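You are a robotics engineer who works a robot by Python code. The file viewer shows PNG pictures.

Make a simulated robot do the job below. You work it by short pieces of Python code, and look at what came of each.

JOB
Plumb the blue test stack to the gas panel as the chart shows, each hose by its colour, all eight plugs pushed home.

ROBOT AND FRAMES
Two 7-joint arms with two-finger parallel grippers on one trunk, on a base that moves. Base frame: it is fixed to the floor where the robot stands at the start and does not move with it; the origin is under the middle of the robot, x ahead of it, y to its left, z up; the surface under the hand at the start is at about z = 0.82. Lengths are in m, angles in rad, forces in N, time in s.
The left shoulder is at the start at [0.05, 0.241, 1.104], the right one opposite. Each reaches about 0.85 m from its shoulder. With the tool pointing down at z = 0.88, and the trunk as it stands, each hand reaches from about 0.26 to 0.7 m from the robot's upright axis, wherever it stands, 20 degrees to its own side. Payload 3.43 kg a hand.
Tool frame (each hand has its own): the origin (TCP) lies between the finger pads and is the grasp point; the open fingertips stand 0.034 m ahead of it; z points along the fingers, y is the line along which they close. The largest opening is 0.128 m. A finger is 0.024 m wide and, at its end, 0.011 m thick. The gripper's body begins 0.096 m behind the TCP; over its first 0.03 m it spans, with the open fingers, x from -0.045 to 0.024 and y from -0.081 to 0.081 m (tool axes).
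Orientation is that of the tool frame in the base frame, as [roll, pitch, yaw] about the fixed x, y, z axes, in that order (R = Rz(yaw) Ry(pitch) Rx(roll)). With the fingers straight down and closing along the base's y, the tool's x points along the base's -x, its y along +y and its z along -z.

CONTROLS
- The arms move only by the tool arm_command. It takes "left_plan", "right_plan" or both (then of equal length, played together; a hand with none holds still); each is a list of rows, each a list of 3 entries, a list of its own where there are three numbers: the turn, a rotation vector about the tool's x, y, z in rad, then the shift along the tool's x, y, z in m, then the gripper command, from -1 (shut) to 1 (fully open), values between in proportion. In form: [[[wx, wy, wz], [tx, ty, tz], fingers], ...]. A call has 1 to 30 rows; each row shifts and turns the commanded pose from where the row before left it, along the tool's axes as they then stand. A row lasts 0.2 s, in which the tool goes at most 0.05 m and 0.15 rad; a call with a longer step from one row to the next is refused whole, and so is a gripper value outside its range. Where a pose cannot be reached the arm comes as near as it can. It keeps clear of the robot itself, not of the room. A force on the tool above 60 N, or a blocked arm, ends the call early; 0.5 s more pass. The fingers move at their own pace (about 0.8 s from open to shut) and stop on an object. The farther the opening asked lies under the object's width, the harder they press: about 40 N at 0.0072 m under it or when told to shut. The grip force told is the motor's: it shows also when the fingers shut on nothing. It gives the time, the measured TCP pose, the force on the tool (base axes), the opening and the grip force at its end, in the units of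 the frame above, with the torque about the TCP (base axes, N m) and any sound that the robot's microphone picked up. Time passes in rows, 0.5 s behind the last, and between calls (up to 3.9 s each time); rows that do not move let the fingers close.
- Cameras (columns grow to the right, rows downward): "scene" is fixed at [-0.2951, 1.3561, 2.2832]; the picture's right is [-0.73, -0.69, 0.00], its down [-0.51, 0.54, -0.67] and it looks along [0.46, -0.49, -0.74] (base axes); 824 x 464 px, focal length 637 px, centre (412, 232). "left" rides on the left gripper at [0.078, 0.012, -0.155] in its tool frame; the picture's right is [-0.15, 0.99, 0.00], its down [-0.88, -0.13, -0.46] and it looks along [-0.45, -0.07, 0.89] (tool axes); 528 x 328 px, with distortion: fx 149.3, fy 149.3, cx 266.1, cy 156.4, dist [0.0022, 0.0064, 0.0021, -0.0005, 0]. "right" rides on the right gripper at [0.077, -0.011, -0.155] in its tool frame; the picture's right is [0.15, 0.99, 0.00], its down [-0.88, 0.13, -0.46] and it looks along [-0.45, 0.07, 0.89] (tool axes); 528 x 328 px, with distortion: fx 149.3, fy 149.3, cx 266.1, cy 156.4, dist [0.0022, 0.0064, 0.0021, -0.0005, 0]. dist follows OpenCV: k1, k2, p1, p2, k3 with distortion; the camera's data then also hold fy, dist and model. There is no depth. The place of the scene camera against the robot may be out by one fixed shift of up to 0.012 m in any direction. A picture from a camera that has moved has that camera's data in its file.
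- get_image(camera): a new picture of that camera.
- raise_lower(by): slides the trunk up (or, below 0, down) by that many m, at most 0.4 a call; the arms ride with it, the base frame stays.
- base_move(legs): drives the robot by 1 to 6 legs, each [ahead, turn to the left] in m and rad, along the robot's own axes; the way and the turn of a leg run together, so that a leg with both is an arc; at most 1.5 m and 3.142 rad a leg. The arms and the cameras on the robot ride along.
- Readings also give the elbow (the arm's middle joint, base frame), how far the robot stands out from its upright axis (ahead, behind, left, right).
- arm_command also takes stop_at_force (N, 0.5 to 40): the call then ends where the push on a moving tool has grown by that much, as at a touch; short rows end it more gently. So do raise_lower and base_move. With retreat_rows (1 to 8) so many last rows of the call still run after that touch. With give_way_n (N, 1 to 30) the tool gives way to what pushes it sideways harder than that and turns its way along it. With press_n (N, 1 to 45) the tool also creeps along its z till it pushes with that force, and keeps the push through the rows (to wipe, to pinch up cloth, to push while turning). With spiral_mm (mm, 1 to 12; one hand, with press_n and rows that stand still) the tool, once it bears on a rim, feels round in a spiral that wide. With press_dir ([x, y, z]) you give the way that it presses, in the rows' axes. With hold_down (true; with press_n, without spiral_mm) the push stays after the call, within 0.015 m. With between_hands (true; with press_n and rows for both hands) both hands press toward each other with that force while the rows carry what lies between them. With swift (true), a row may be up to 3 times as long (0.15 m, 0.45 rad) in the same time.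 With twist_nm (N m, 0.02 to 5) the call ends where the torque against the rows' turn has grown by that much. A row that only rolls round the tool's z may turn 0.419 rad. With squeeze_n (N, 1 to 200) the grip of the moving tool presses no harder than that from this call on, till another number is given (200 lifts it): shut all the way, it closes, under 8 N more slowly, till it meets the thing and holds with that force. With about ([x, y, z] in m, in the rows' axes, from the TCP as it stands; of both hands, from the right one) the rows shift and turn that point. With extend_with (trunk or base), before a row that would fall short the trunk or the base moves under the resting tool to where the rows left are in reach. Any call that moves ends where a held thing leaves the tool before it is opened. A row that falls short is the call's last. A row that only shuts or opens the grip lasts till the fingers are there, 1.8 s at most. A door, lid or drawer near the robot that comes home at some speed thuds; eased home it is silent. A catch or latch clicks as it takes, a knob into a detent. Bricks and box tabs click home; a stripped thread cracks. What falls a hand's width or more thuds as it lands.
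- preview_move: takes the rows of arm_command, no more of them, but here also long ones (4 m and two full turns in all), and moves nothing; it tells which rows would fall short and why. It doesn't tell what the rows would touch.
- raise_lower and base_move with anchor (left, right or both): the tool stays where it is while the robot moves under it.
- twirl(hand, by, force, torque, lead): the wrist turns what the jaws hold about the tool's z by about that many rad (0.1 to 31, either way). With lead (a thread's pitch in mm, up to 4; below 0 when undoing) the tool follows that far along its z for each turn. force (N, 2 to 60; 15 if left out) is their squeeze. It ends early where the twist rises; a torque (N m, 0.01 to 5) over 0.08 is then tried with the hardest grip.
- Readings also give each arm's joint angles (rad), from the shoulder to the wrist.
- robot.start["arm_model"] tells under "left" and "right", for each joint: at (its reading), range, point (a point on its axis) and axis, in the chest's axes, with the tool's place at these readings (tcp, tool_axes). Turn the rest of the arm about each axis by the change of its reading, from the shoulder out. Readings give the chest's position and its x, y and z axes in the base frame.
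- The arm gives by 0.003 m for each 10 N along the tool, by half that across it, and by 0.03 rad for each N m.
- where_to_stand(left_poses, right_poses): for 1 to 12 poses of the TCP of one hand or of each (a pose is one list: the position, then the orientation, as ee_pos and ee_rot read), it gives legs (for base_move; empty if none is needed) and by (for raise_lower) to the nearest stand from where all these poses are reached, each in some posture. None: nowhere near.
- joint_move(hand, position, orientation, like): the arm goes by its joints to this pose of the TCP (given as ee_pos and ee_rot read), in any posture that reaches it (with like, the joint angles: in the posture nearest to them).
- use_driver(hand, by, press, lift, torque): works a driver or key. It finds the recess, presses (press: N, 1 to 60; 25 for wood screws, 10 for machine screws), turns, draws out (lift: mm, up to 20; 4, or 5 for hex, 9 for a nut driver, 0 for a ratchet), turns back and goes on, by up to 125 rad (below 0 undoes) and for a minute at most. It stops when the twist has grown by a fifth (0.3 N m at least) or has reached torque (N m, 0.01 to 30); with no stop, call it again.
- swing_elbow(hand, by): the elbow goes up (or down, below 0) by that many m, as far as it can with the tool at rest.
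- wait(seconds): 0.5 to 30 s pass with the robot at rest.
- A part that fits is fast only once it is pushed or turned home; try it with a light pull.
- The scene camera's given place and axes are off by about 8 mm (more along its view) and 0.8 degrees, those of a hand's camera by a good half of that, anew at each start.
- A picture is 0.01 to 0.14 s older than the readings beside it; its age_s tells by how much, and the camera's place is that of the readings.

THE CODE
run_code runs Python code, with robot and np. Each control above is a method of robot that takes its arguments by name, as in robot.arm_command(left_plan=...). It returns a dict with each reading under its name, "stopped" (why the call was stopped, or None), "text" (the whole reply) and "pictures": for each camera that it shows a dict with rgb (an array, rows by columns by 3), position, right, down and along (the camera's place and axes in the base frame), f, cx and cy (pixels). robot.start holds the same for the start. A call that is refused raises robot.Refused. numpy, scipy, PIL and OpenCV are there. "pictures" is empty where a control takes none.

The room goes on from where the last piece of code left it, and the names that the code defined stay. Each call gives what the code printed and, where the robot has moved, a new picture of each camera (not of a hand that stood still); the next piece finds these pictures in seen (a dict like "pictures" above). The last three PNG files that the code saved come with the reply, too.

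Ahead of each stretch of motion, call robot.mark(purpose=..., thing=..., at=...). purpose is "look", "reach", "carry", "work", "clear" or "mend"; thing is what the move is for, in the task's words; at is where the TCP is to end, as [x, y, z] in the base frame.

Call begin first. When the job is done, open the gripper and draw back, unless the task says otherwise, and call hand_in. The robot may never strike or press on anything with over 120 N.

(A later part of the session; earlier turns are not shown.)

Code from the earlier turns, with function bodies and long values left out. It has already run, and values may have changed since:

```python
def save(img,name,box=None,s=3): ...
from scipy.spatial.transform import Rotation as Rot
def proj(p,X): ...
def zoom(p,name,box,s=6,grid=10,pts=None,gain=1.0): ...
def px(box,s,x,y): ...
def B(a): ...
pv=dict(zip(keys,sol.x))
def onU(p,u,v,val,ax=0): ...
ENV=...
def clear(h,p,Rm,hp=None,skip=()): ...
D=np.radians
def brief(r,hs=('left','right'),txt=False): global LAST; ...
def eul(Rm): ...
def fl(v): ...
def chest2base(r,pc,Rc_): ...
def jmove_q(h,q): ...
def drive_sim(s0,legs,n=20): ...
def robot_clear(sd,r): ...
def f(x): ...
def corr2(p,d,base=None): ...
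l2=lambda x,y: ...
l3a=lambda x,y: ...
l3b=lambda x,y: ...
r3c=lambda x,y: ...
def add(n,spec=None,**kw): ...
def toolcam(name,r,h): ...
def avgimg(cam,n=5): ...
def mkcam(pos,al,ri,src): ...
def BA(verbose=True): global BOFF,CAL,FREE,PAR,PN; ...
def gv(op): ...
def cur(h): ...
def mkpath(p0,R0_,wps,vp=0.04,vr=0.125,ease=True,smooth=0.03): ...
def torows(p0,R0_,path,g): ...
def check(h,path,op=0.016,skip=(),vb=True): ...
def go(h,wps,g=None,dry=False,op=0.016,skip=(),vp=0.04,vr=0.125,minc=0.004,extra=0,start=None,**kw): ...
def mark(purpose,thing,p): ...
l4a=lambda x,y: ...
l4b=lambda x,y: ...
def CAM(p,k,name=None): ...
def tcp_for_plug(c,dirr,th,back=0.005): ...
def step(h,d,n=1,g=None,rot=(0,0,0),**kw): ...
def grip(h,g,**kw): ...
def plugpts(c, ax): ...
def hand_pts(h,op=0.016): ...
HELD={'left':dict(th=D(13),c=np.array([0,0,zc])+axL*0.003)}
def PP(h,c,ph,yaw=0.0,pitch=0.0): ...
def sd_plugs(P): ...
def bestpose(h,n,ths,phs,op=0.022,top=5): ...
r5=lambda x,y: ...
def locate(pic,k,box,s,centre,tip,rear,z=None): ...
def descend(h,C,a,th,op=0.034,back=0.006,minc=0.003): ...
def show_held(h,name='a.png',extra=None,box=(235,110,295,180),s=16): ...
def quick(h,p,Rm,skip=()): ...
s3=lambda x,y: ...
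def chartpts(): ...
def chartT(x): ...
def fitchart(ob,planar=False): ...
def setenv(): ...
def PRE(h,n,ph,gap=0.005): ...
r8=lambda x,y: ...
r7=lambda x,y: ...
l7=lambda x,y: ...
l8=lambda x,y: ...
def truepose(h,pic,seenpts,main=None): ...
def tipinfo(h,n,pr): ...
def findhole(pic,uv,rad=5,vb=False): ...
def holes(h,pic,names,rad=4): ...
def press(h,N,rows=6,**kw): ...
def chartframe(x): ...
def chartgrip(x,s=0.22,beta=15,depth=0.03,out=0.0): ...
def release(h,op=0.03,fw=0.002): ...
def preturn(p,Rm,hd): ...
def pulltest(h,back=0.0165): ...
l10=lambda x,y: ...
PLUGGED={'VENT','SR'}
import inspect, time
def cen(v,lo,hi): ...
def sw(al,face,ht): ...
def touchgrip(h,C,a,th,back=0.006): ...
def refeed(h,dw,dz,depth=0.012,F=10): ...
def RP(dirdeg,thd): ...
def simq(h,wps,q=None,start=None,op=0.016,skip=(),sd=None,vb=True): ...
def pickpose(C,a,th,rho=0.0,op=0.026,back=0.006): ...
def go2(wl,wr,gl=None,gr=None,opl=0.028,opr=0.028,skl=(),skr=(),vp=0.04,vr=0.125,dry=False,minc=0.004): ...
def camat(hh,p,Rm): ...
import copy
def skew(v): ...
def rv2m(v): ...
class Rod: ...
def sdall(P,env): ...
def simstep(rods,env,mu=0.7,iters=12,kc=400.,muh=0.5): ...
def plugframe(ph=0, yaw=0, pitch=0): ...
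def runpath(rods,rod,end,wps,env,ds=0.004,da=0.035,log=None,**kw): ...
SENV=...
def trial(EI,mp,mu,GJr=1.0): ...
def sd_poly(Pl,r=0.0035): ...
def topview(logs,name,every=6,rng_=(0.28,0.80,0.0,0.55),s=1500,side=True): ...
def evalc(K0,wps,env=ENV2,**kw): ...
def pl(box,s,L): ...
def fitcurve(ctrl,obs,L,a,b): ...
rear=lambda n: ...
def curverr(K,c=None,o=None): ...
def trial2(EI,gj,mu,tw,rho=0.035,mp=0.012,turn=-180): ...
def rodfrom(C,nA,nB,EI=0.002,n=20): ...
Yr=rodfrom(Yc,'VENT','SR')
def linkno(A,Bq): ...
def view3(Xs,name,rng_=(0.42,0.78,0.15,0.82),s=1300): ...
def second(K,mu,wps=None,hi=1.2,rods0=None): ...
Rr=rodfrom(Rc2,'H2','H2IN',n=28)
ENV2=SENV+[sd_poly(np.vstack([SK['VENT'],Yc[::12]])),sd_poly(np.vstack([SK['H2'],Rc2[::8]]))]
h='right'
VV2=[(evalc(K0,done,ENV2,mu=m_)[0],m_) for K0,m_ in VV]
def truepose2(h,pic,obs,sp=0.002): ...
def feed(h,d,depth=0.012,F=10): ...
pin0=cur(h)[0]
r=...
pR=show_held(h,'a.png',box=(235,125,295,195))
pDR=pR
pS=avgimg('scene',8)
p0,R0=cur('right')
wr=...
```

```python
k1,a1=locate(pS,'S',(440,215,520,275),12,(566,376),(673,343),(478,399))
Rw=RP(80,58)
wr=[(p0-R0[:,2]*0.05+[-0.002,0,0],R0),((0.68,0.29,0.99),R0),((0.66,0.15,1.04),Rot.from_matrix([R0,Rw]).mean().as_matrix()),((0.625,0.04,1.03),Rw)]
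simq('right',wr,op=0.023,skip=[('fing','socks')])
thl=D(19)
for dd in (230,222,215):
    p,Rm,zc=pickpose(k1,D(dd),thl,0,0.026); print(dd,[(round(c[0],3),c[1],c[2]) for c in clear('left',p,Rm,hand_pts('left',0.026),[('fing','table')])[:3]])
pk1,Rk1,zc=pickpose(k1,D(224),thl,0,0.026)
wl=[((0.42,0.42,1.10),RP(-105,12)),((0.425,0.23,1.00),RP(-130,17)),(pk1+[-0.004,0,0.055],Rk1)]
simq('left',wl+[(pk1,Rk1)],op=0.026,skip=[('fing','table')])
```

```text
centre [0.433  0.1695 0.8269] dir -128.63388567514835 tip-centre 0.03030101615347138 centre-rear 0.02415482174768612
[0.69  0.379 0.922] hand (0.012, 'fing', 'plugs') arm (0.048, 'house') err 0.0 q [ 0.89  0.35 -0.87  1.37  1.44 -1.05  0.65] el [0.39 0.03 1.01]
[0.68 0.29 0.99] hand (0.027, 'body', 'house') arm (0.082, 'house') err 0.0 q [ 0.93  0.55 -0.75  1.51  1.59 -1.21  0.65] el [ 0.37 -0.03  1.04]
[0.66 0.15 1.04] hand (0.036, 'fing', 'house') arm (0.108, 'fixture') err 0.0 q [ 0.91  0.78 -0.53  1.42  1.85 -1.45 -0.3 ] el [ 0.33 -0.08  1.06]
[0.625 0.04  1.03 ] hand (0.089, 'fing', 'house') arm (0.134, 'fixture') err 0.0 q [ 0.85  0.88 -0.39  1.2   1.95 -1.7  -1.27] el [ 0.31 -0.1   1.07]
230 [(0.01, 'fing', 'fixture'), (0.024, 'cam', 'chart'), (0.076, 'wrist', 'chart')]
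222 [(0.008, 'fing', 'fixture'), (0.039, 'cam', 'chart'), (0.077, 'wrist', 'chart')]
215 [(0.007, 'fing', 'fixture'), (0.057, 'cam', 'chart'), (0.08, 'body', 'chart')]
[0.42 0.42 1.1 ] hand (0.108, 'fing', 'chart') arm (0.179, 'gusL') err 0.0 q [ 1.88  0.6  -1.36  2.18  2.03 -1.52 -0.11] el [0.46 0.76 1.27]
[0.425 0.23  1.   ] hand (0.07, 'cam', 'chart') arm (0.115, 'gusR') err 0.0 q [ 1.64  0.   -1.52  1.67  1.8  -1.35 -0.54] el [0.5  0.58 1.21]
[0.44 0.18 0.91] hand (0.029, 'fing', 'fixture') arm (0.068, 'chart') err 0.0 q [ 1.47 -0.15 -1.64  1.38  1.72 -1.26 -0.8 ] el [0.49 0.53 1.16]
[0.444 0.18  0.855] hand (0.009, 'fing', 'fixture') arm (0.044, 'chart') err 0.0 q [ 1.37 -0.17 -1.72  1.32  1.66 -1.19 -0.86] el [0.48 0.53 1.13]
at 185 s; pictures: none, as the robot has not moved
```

```python
mark('clear','black hose plug',wr[-1][0])
release('right',0.023,fw=0.002)
p0,R0=cur('right'); wr[0]=(p0-R0[:,2]*0.05+[-0.002,0,0],R0)
mark('reach','second black hose plug',wl[-1][0])
r=go2(wl,wr,gl=gv(0.026),gr=gv(0.023),opl=0.026,opr=0.023,skr=[('fing','plugs'),('fing','socks')],vp=0.04,vr=0.13)
h='left'; pL=avgimg('left',5); zoom(pL,'a.png',(235,100,295,170),14,gain=1.4); save(pL['rgb'],'l.png',None,3); pR=avgimg('right',4); save(pR['rgb'],'r.png',None,3)
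```

```text
| right joints allow a turn about the tool's z of: [2.443, -3.491]
t 186.8 stand [ 0.1259  0.385  -0.071   1.1889]
right p [0.7025 0.4148 0.8929] F [-0.2  0.6  0.2] M [ 0.    0.   -0.01] w 0.0236 g 0.1 q [ 0.9   0.22 -0.91  1.21  1.41 -0.99  0.59] el [0.399 0.07  1.008]
n 15 hand (0.0288, 'fing', 'fixture', 14) arm (0.068, 'chart', 14) ikerr 0.0 q [ 1.47 -0.15 -1.64  1.38  1.72 -1.26 -0.8 ] el [0.49 0.53 1.16]
n 17 hand (0.0161, 'body', 'house', 0) arm (0.046, 'house', 0) ikerr 0.0 q [ 0.85  0.88 -0.39  1.2   1.95 -1.7  -1.27] el [ 0.31 -0.1   1.07]
| left joints allow a turn about the tool's z of: [2.094, -4.014]
| right joints allow a turn about the tool's z of: [4.363, -1.745]
t 190.6 stand [ 0.125   0.3844 -0.071   1.1878]
left p [0.4394 0.1803 0.9113] F [-0.7  0.8  0.8] M [ 0.01  0.01 -0.03] w 0.0258 g 0.0 q [ 1.46 -0.15 -1.63  1.38  1.71 -1.27 -0.8 ] el [0.486 0.533 1.155]
right p [0.6251 0.0413 1.0278] F [-0.4  0.6 -0.6] M [-0.    0.03 -0.01] w 0.0236 g 0.1 q [ 0.85  0.87 -0.37  1.2   1.93 -1.71 -1.26] el [ 0.307 -0.102  1.064]
at 191 s; pictures: scene, right, left, a.png, l.png, r.png
```

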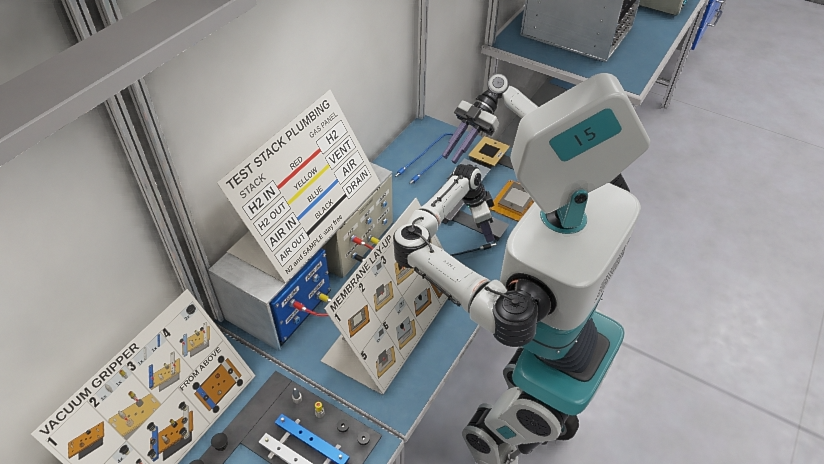

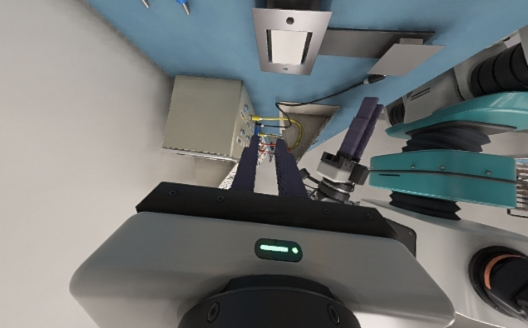

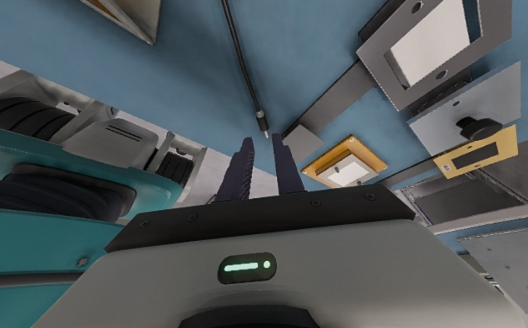

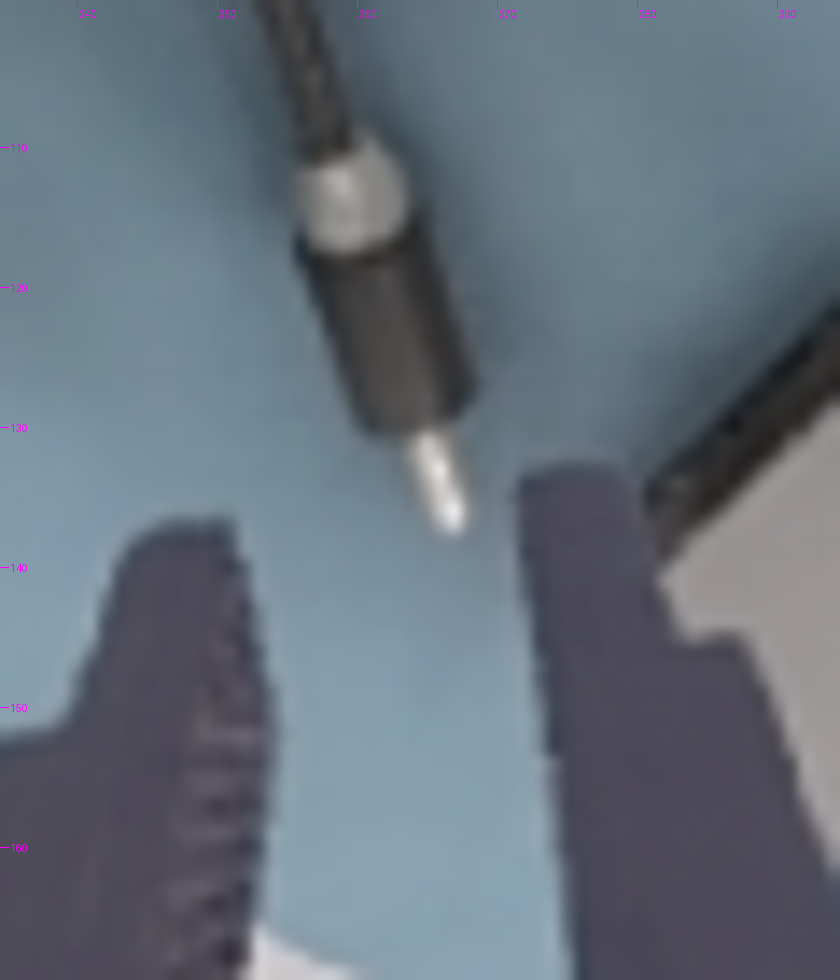

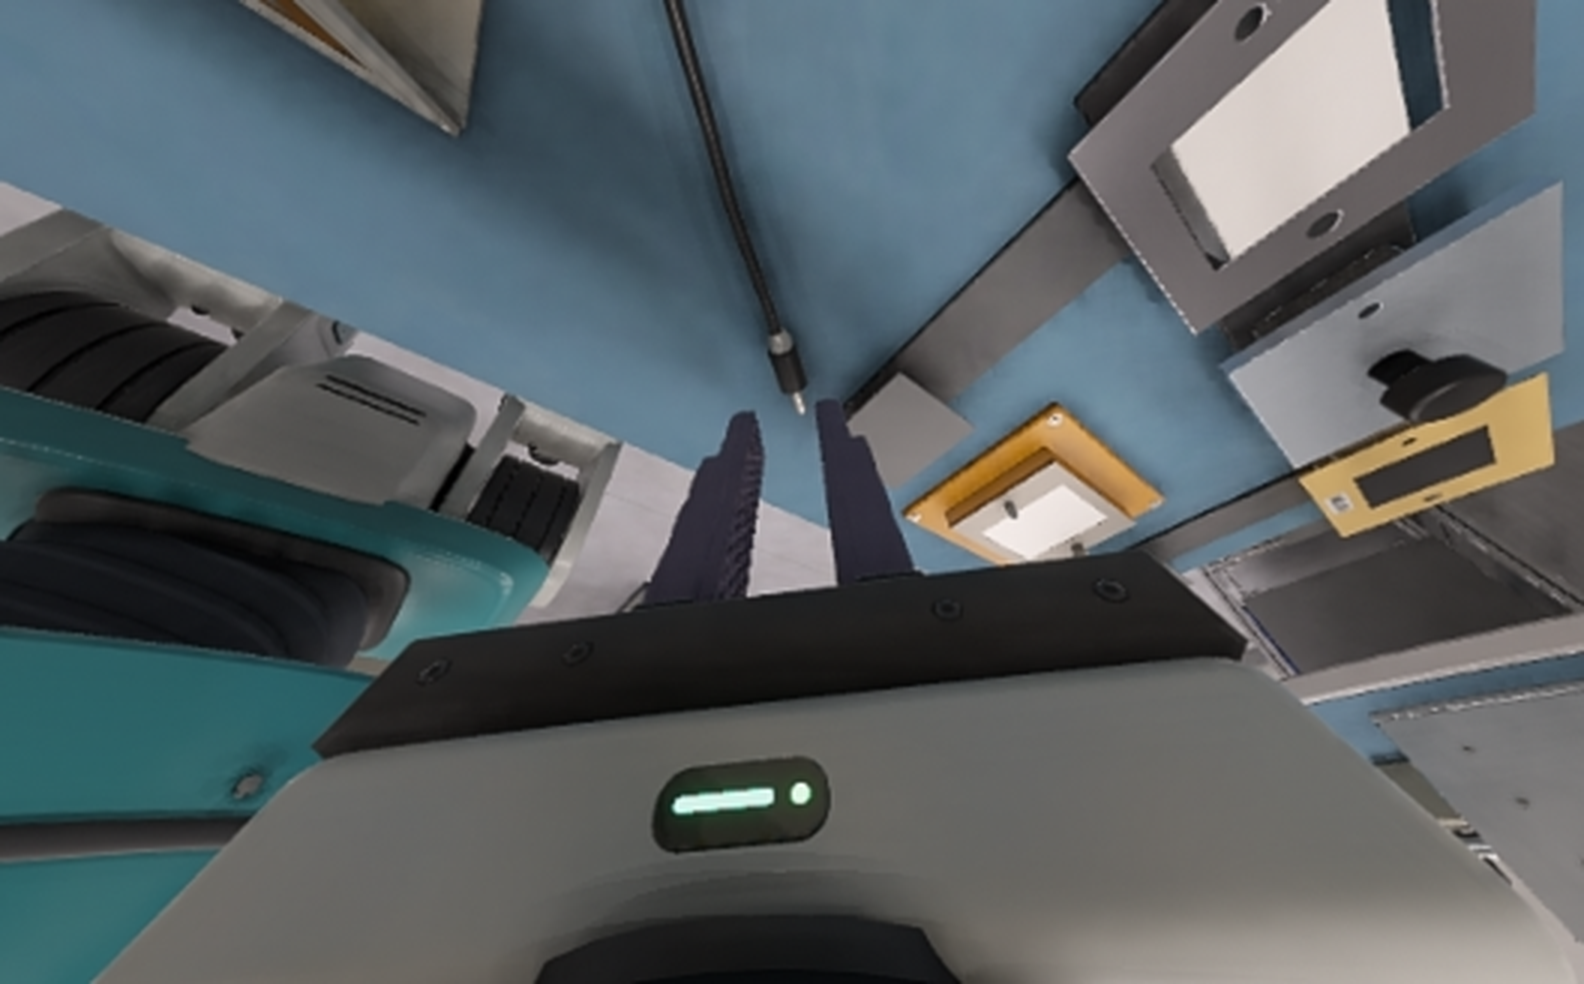

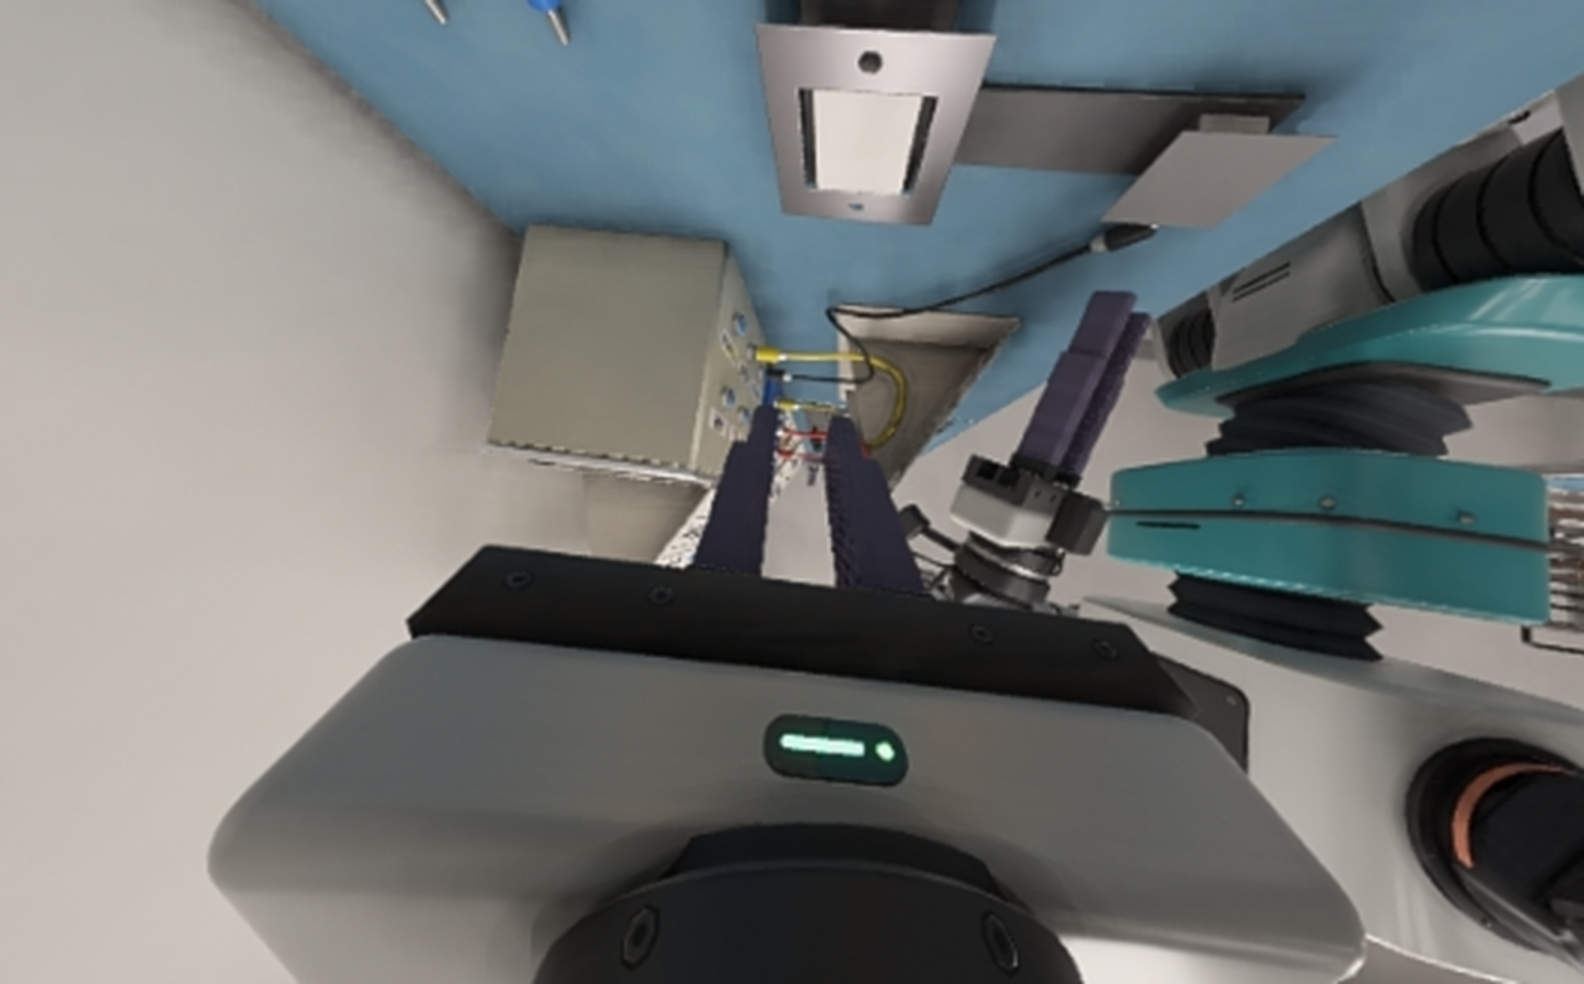

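```python
k1,a1=locate(pL,'L',(235,100,295,170),14,(386,322),(449,522),(326,160))
cL=CAM(pL,'L'); print('plate corner',np.round(onU(cL,*px((0,0),3,898,372),0.851,2),4),np.round(onU(cL,*px((0,0),3,848,422),0.851,2),4))
pk1,Rk1,zc=pickpose(k1,D(228),thl,0,0.026)
r=go(h,[(pk1+[0.005,0.006,0.03],Rk1),(pk1+[0,0,0.005],Rk1)],op=0.026,skip=[('fing','table')],vp=0.02,minc=0.005)
if r and not r['stopped']:
    r=step(h,(0,0,-0.012),4,stop_at_force=4); print('dz',cur(h)[0]-pk1)
    ax=np.array([-np.cos(thl),0,np.sin(thl)]); HELD[h]=dict(th=thl,c=np.array([0,0,zc])+ax*0.006)
    r=step(h,(0,0,-0.0007),1,g=-1); r=grip(h,-1)
    pL=show_held(h)
```

```text
centre [0.4305 0.1692 0.8269] dir -128.68329724165068 tip-centre 0.030343731897843815 centre-rear 0.021430808701230777
plate corner [0.4715 0.1341 0.851 ] [0.4341 0.1338 0.851 ]
n 4 hand (0.0094, 'fing', 'fixture', 3) arm (0.05, 'chart', 3) ikerr 0.0001 q [ 1.39 -0.15 -1.71  1.37  1.64 -1.18 -0.75] el [0.48 0.53 1.13]
| left joints allow a turn about the tool's z of: [2.094, -3.84]
t 192.0 stand [ 0.1241  0.3847 -0.071   1.1922]
left p [0.4402 0.1808 0.8588] F [0.8 0.3 0.1] M [ 0.04 -0.01  0.  ] w 0.0258 g 0.1 q [ 1.38 -0.15 -1.72  1.36  1.63 -1.17 -0.76] el [0.484 0.534 1.129]
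err [-0.8 -0.  -1.2] mm [0.   0.04 0.  ] deg
STOPPED: stopped in row 3 (left hand): the force on the tool changed by as much as was asked; the commanded pose now lies on the row's line, as far along as the tool got
| left joints allow a turn about the tool's z of: [2.094, -3.84]
| stopped in row 3 (left hand): the force on the tool changed by as much as was asked; the commanded pose now lies on the row's line, as far along as the tool got
t 193.1 stand [ 0.124   0.3848 -0.071   1.192 ]
left p [0.4415 0.1802 0.8567] F [0.2 0.1 0.7] M [ 0.05 -0.   -0.01] w 0.0257 g 0.1 q [ 1.37 -0.15 -1.72  1.35  1.63 -1.17 -0.76] el [0.482 0.535 1.132]
dz [ 0.0005 -0.0006  0.0017]
| left joints allow a turn about the tool's z of: [2.094, -3.84]
t 193.8 stand [ 0.1239  0.3848 -0.071   1.1921]
left p [0.4416 0.1801 0.8567] F [-0.8  0.1  2.4] M [ 0.02  0.01 -0.02] w 0.014 g 40.0 q [ 1.37 -0.15 -1.72  1.35  1.63 -1.17 -0.76] el [0.485 0.532 1.127]
| left joints allow a turn about the tool's z of: [2.094, -3.84]
t 194.1 stand [ 0.1239  0.3848 -0.071   1.1921]
left p [0.4416 0.1801 0.8567] F [-0.5 -0.2  2.7] M [-0.02 -0.01  0.  ] w 0.0139 g 40.1 q [ 1.37 -0.15 -1.72  1.35  1.63 -1.17 -0.76] el [0.485 0.532 1.127]
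at 194 s; pictures: scene, left, a.png
```

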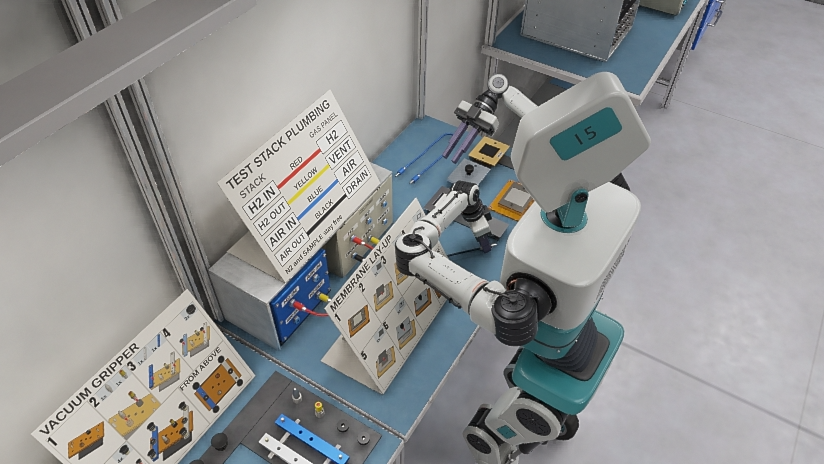

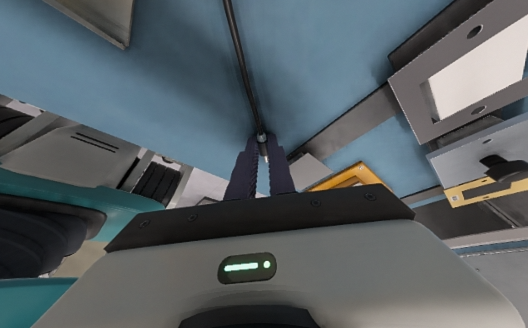

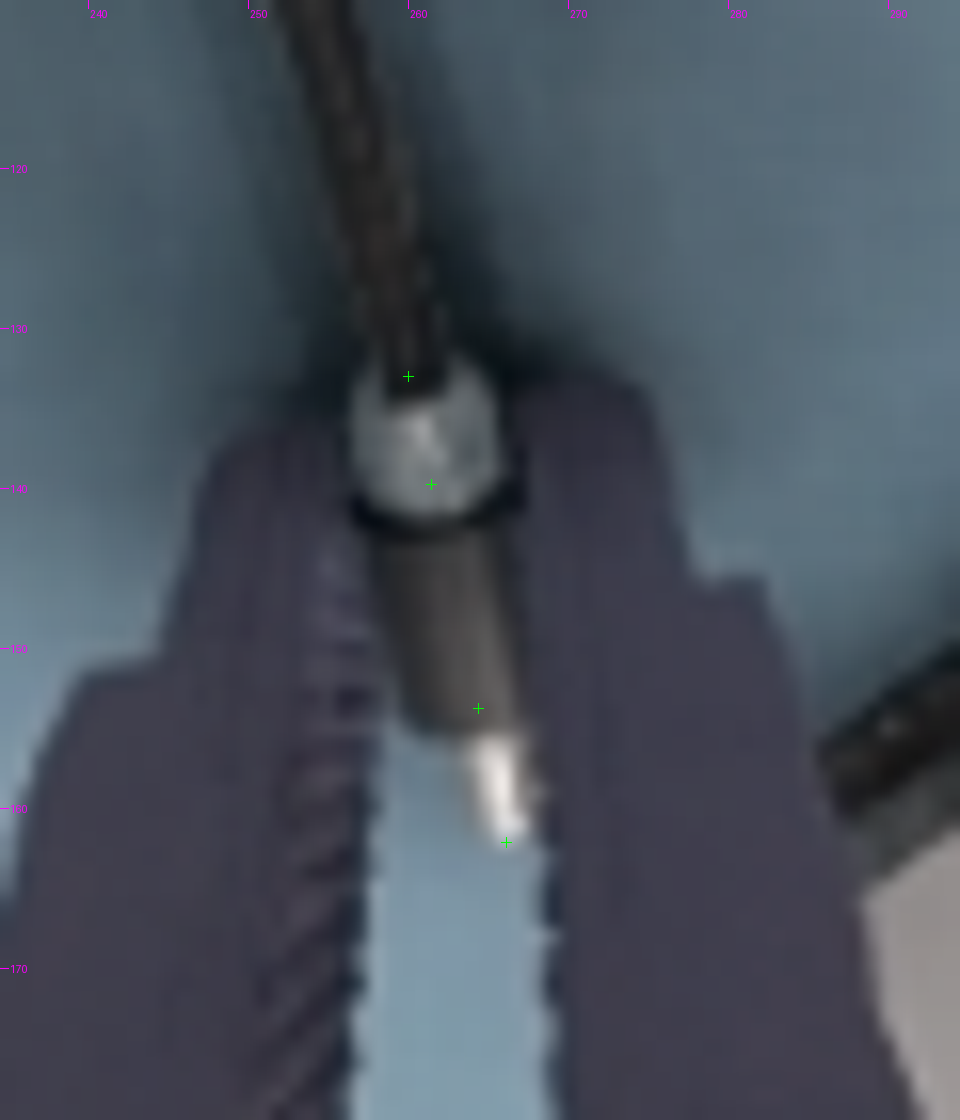

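```python
HELD[h]['c']=HELD[h]['c']-ax*0.0012+np.array([0,0,0.0012])
done2=[((0.715,0.435,1.088),0,9,-25),((0.695,0.375,1.035),-22,3,-18),((0.684,0.345,0.965),-42,5,-8),((0.689,0.385,0.914),-52,0,0),((0.691,0.438,0.869),-52,0,0),((0.717,0.438,0.869),-52,0,0)]
Kd,_=evalc(VV2[1][0],done2,ENV2,mu=0.7)
cD=CAM(pDR,'R'); zoom(pDR,'b.png',(70,0,510,200),3,gain=1.2,pts=[q for X in (Kd.X[::2],Yr.X[::2],Rr.X[::2]) for q in proj(cD,X@B(pv['a']).T)])
def chartforce(X,r=0.0033):
    F=np.zeros(3)
    for k in ('chart','gusR','gusL'):
        for d,nv in sdall(X,[ENV[k]]):
            a=d<r; F-=((400*(r-d[a]))[:,None]*nv[a]).sum(0)
    return F
def second(K,mu,wps,rods0=None):
    K=copy.deepcopy(K); rods=(copy.deepcopy(rods0) if rods0 else [copy.deepcopy(Yr),copy.deepcopy(Rr)])+[K]; c=K.X[-3].copy(); a=np.degrees(np.arctan2(K.R[-1][1,0],K.R[-1][0,0]))%360
    x=K.R[-1][:,0]; Rn=plugframe(0,a,-np.degrees(np.arcsin(x[2]))); K.rest[-1]=K.rest[-1]@K.R[-1].T@Rn; K.R[-1]=Rn; K.fk(); K.tB=(K.X[-1].copy(),Rn.copy())
    log=[]; ends=[]
    for w in wps:
        n0=len(log); runpath(rods,K,'B',[w],SENV,mu=mu,ds=0.005,da=0.04,log=log,iters=10); ends.append(len(log)-1)
        cf=[sum(chartforce(X) for X in l[:-1]) for l in log[n0::2]]
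        print(np.round(w[0],2),'F',np.round(log[-1][-1],1),'max',round(max(np.linalg.norm(l[-1]) for l in log[n0:]),1),'chart',np.round(cf[-1],1),'max',round(max(np.linalg.norm(c_) for c_ in cf),1))
    return rods,log,ends
W3=[((0.45,0.20,0.92),0,240,-12),((0.54,0.21,1.06),0,285,-30),((0.70,0.25,1.15),0,330,-42),((0.775,0.36,1.20),0,360,-42),((0.775,0.52,1.17),0,375,-38),((0.72,0.64,1.08),12,380,-22),((0.685,0.715,0.99),35,378,-8),((0.682,0.735,0.93),48,372,0),((0.688,0.715,0.885),50,362,0),((0.695,0.701,0.8705),50,360,0),((0.722,0.701,0.8705),50,360,0)]
t0=time.time(); rodsC,log2,ends=second(Kd,0.7,W3); print(time.time()-t0)
view3([log2[i][:-1] for i in (ends[3],ends[6],ends[-1])],'a.png',s=900)
```

```text
k1 [0.447 0.197 0.827] 230 apex [0.654 0.343 0.822] plate dist 0.028
[0.45 0.2  0.92] F [ 0.4  0.2 -0.4] max 0.8 chart [-0.2  0.1 -0.1] max 1.3
[0.54 0.21 1.06] F [ 0.  -0.  -0.3] max 0.7 chart [-0.1  0.  -0. ] max 0.3
[0.7  0.25 1.15] F [-0.1  0.  -0.4] max 2.5 chart [-0.1  0.  -0. ] max 0.2
[0.78 0.36 1.2 ] F [-0.2 -0.  -0.4] max 0.5 chart [-0.1  0.  -0. ] max 0.1
[0.78 0.52 1.17] F [-0.2 -0.2 -0.4] max 0.5 chart [-0.1  0.1 -0. ] max 0.2
[0.72 0.64 1.08] F [-0.1 -0.5 -0.3] max 0.6 chart [-0.2  0.4 -0. ] max 0.5
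[0.68 0.72 0.99] F [-0.  -0.9 -0.1] max 0.9 chart [-0.4  0.7 -0.1] max 0.8
[0.68 0.74 0.93] F [-0.1 -1.2  0. ] max 1.2 chart [-0.5  1.1 -0.1] max 1.2
[0.69 0.72 0.88] F [-0.1 -0.9  0.4] max 1.1 chart [-0.4  1.1 -0.1] max 1.2
[0.7  0.7  0.87] F [-0.1 -0.7  0.2] max 0.9 chart [-0.4  1.  -0.1] max 1.2
[0.72 0.7  0.87] F [-1.8 -1.   0.3] max 2.1 chart [-0.4  0.9 -0.1] max 1.1
27.058271646499634
at 194 s; pictures: b.png, a.png
```

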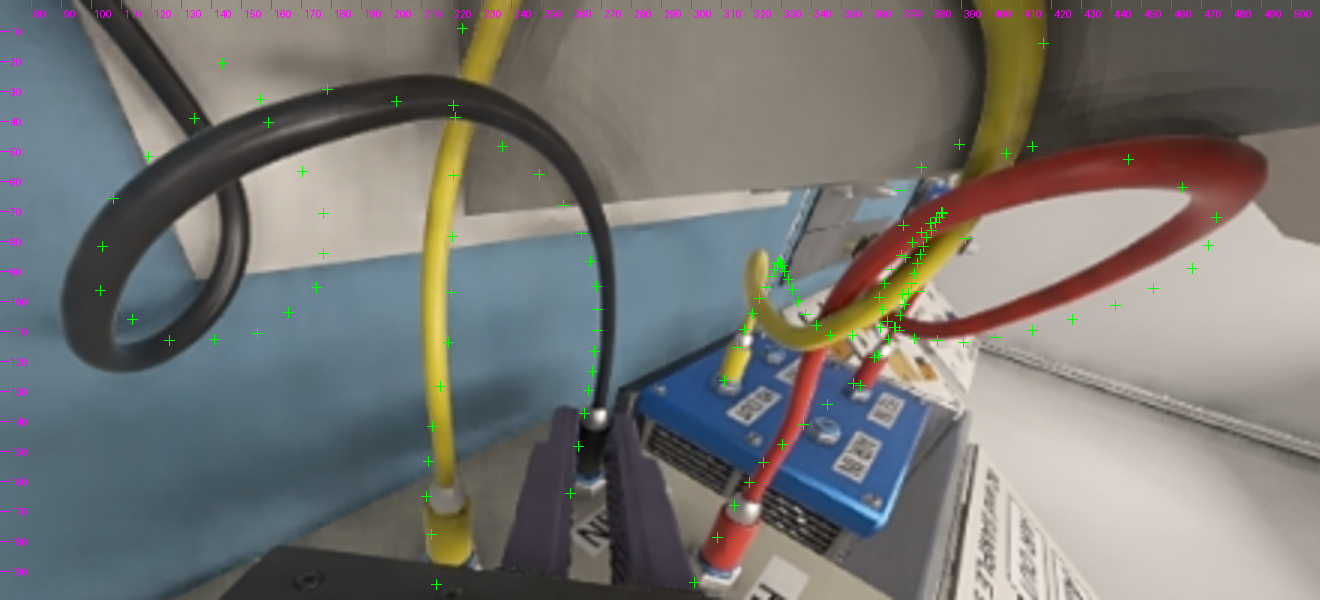

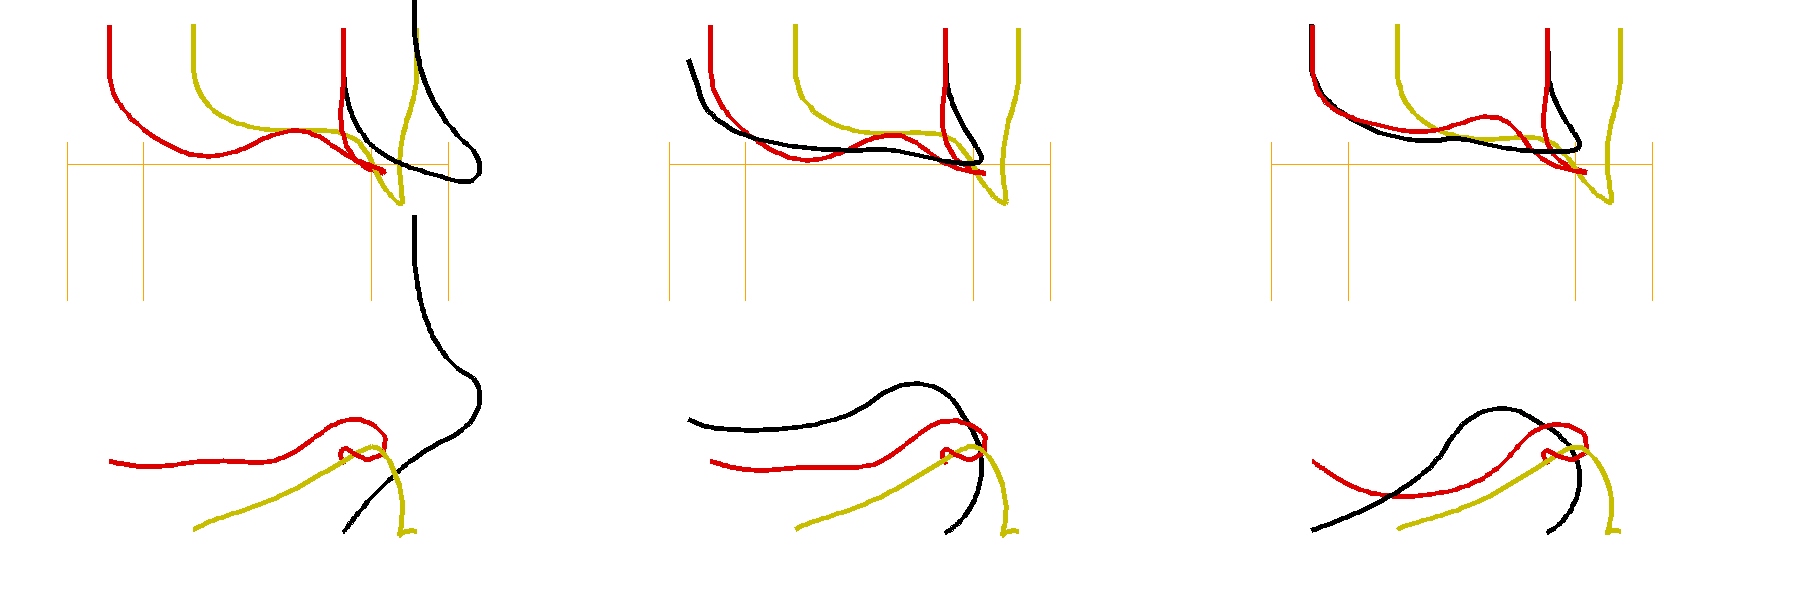

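```python
W3=[((0.44,0.19,0.87),0,232,-4),((0.46,0.205,0.95),0,245,-14),((0.54,0.21,1.07),0,285,-28),((0.70,0.25,1.165),0,330,-38),((0.785,0.36,1.22),0,360,-40),((0.78,0.52,1.185),0,373,-36),((0.72,0.64,1.085),12,378,-20),((0.685,0.715,1.0),35,376,-7),((0.682,0.74,0.935),48,370,0),((0.688,0.718,0.886),50,362,0)]
wps=[PP(h,*w) for w in W3]
q=simq(h,wps+[PRE(h,'SL',50,0.008),PRE(h,'SL',50,-0.018)],skip=[('fing','table'),('fing','socks')])
go(h,wps[:5],dry=True,skip=[('fing','table')],vp=0.035,vr=0.13)
```

```text
[0.45  0.203 0.898] hand (0.004, 'cam', 'chart') arm (0.049, 'chart') err 0.0 q [ 1.42 -0.02 -1.65  1.49  1.68 -1.17 -0.7 ] el [0.49 0.57 1.14]
[0.469 0.224 0.975] hand (-0.002, 'cam', 'chart') arm (0.054, 'chart') err 0.0 q [ 1.46  0.19 -1.51  1.69  1.74 -1.11 -0.51] el [0.5  0.64 1.16]
[0.533 0.236 1.089] hand (0.023, 'cam', 'chart') arm (0.073, 'chart') err 0.0 q [ 1.63  0.39 -1.45  1.96  1.37 -0.92  0.42] el [0.49 0.7  1.21]
[0.674 0.265 1.179] hand (0.06, 'fing', 'chart') arm (0.115, 'gusL') err 0.0 q [ 1.8   0.26 -1.45  1.75  0.93 -1.24  1.17] el [0.49 0.66 1.26]
[0.755 0.36  1.233] hand (0.046, 'fing', 'pchart') arm (0.134, 'gusR') err 0.0 q [ 1.91  0.21 -1.48  1.49  0.88 -1.51  1.33] el [0.48 0.65 1.3 ]
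[0.752 0.513 1.2  ] hand (0.029, 'fing', 'pchart') arm (0.121, 'gusR') err 0.0 q [ 1.88  0.55 -1.51  1.73  0.91 -1.63  1.39] el [0.46 0.75 1.28]
[0.696 0.638 1.107] hand (0.03, 'fing', 'pchart') arm (0.106, 'gusL') err 0.0 q [ 1.71  1.08 -1.42  2.    1.15 -1.4   1.31] el [0.37 0.87 1.22]
[0.663 0.726 1.022] hand (0.006, 'body', 'chart') arm (0.099, 'gusL') err 0.0002 q [ 1.46  1.51 -1.44  1.86  1.76 -0.85  0.7 ] el [0.25 0.93 1.19]
[0.664 0.759 0.955] hand (0.003, 'body', 'chart') arm (0.1, 'chart') err 0.0001 q [ 1.28  1.45 -1.53  1.49  2.42 -0.86  0.01] el [0.27 0.92 1.18]
[0.672 0.74  0.905] hand (0.018, 'fing', 'plugs') arm (0.118, 'chart') err 0.0 q [ 1.19  1.29 -1.55  1.29  2.58 -0.94 -0.26] el [0.31 0.91 1.15]
[0.681 0.724 0.889] hand (0.023, 'body', 'vparts') arm (0.106, 'chart') err 0.0 q [ 1.17  1.22 -1.55  1.23  2.59 -0.95 -0.29] el [0.33 0.9  1.14]
[0.707 0.724 0.889] hand (0.012, 'fing', 'house') arm (0.106, 'chart') err 0.0 q [ 1.19  1.13 -1.54  1.1   2.58 -1.   -0.3 ] el [0.35 0.88 1.14]
n 21 hand (-0.0016, 'cam', 'chart', 2) arm (0.049, 'chart', 0) ikerr 0.0 q [ 1.91  0.21 -1.49  1.49  0.89 -1.51  1.33] el [0.48 0.65 1.3 ]
NOT RUN: every row is in reach
at 194 s; pictures: scene
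```

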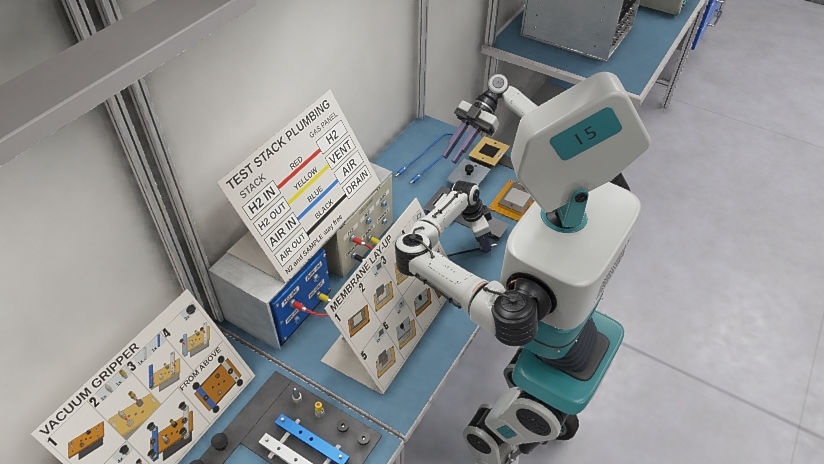

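```python
W3=[((0.433,0.176,0.875),0,228,0),((0.44,0.178,0.98),0,234,-2),((0.52,0.19,1.09),0,275,-16),((0.69,0.24,1.17),0,328,-35),((0.785,0.36,1.22),0,360,-40),((0.78,0.52,1.185),0,370,-34),((0.725,0.645,1.095),12,368,-14),((0.692,0.72,1.025),30,361,0),((0.69,0.748,0.95),46,360,2),((0.692,0.724,0.893),50,360,0)]
wps=[PP(h,*w) for w in W3]
q=simq(h,wps+[PRE(h,'SL',50,0.008),PRE(h,'SL',50,-0.018)],skip=[('fing','table'),('fing','socks')])
t0=time.time(); rodsC,log2,ends=second(Kd,0.7,W3[1:]+[((0.696,0.701,0.8705),50,360,0)]); print(time.time()-t0)
view3([log2[i][:-1] for i in (ends[3],ends[6],ends[-1])],'a.png',s=900)
```

```text
[0.443 0.187 0.904] hand (0.016, 'fing', 'fixture') arm (0.058, 'chart') err 0.0 q [ 1.45 -0.12 -1.65  1.42  1.68 -1.24 -0.73] el [0.49 0.54 1.15]
[0.449 0.191 1.009] hand (0.042, 'cam', 'chart') arm (0.078, 'gusR') err 0.0 q [ 1.61 -0.07 -1.49  1.48  1.8  -1.34 -0.59] el [0.49 0.56 1.21]
[0.518 0.212 1.114] hand (0.059, 'cam', 'chart') arm (0.104, 'gusR') err 0.0 q [ 1.75  0.2  -1.4   1.69  1.7  -1.15  0.13] el [0.5  0.64 1.25]
[0.665 0.255 1.185] hand (0.087, 'body', 'gusR') arm (0.132, 'gusL') err 0.0 q [ 1.91  0.24 -1.52  1.71  1.08 -1.17  1.15] el [0.48 0.65 1.29]
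[0.755 0.36  1.233] hand (0.046, 'fing', 'pchart') arm (0.136, 'gusR') err 0.0 q [ 2.    0.21 -1.6   1.49  0.98 -1.44  1.38] el [0.47 0.65 1.32]
[0.752 0.515 1.201] hand (0.03, 'fing', 'pchart') arm (0.123, 'gusR') err 0.0 q [ 1.99  0.58 -1.63  1.72  1.03 -1.51  1.38] el [0.45 0.76 1.3 ]
[0.703 0.648 1.119] hand (0.031, 'fing', 'pchart') arm (0.093, 'gusL') err 0.0 q [ 1.87  1.1  -1.55  1.84  1.42 -1.3   0.99] el [0.36 0.88 1.24]
[0.677 0.734 1.05 ] hand (0.027, 'fing', 'house') arm (0.093, 'gusL') err 0.0 q [ 1.67  1.32 -1.54  1.53  1.98 -1.23  0.35] el [0.31 0.91 1.2 ]
[0.676 0.769 0.971] hand (0.028, 'fing', 'plugs') arm (0.134, 'chart') err 0.0001 q [ 1.41  1.31 -1.57  1.24  2.42 -1.15 -0.1 ] el [0.31 0.91 1.18]
[0.677 0.746 0.912] hand (0.015, 'fing', 'plugs') arm (0.127, 'chart') err 0.0 q [ 1.24  1.27 -1.58  1.22  2.59 -1.02 -0.29] el [0.32 0.9  1.16]
[0.681 0.724 0.889] hand (0.023, 'body', 'vparts') arm (0.106, 'chart') err 0.0 q [ 1.2   1.22 -1.59  1.23  2.61 -0.94 -0.3 ] el [0.33 0.9  1.15]
[0.707 0.724 0.889] hand (0.012, 'fing', 'house') arm (0.106, 'chart') err 0.0 q [ 1.22  1.13 -1.59  1.1   2.61 -1.   -0.31] el [0.35 0.88 1.14]
[0.44 0.18 0.98] F [ 0.2 -0.  -0.2] max 1.0 chart [-0.1  0.1 -0. ] max 1.3
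[0.52 0.19 1.09] F [ 0.   0.1 -0.4] max 6.0 chart [-0.1  0.2 -0. ] max 0.2
[0.69 0.24 1.17] F [-0.1  0.1 -0.5] max 0.5 chart [-0.1  0.  -0. ] max 0.2
[0.78 0.36 1.22] F [-0.2 -0.  -0.5] max 0.5 chart [-0.1  0.  -0. ] max 0.1
[0.78 0.52 1.18] F [-0.1 -0.2 -0.4] max 0.5 chart [-0.1  0.1 -0. ] max 0.2
[0.72 0.64 1.1 ] F [-0.1 -0.4 -0.3] max 0.5 chart [-0.3  0.4 -0.1] max 0.5
[0.69 0.72 1.02] F [-0.1 -1.1 -0.3] max 1.2 chart [-0.4  0.9 -0.1] max 1.0
[0.69 0.75 0.95] F [ 0.  -0.9 -0.1] max 1.1 chart [-0.3  0.9 -0.1] max 1.1
[0.69 0.72 0.89] F [ 0.  -0.5  0.1] max 0.8 chart [-0.3  0.6 -0.1] max 1.0
[0.7  0.7  0.87] F [ 0.  -0.4  0.1] max 0.5 chart [-0.4  0.5 -0.1] max 0.7
26.534414768218994
at 194 s; pictures: a.png
```

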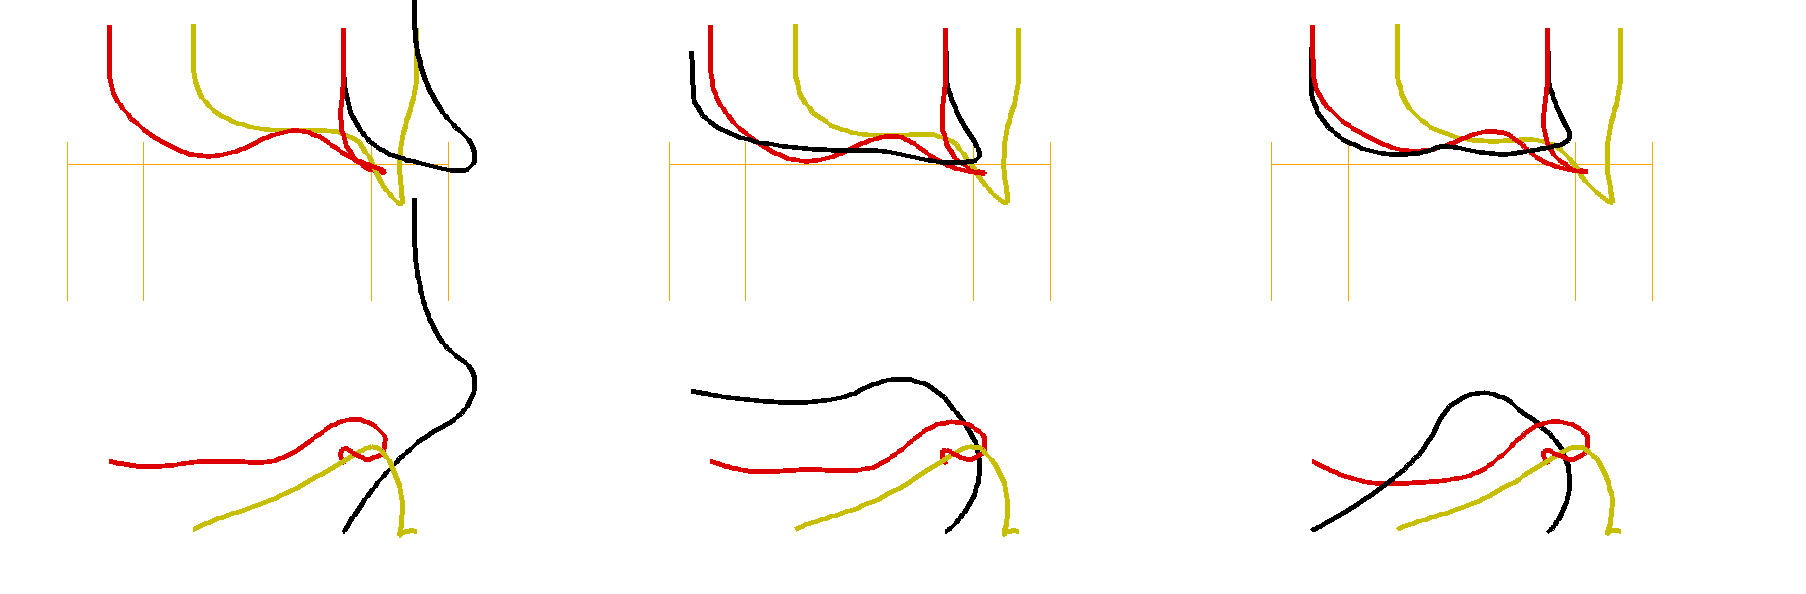

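```python
mark('carry','second black hose plug to stack AIR OUT',PRE(h,'SL',50,0.008)[0])
r=go(h,wps[:5],skip=[('fing','table')],vp=0.032,vr=0.12)
pR=avgimg('right',4); zoom(pR,'r.png',(215,75,345,195),9,gain=1.4); pS=avgimg('scene',4); zoom(pS,'a.png',(310,130,510,350),5,gain=1.2)
```

```text
n 25 hand (0.0144, 'fing', 'fixture', 0) arm (0.055, 'chart', 0) ikerr 0.0 q [ 2.    0.21 -1.6   1.49  0.98 -1.44  1.38] el [0.47 0.65 1.32]
| left joints allow a turn about the tool's z of: [4.538, -2.443]
t 199.5 stand [ 0.1242  0.3847 -0.071   1.1918]
left p [0.7548 0.3616 1.2322] F [-0.1  0.4 -1.1] M [ 0.01 -0.02 -0.02] w 0.0139 g 40.3 q [ 1.99  0.22 -1.58  1.5   0.96 -1.46  1.38] el [0.474 0.651 1.315]
err [-0.1  1.6 -0.6] mm [-0.14  0.04 -0.13] deg
at 199 s; pictures: scene, left, r.png, a.png
```

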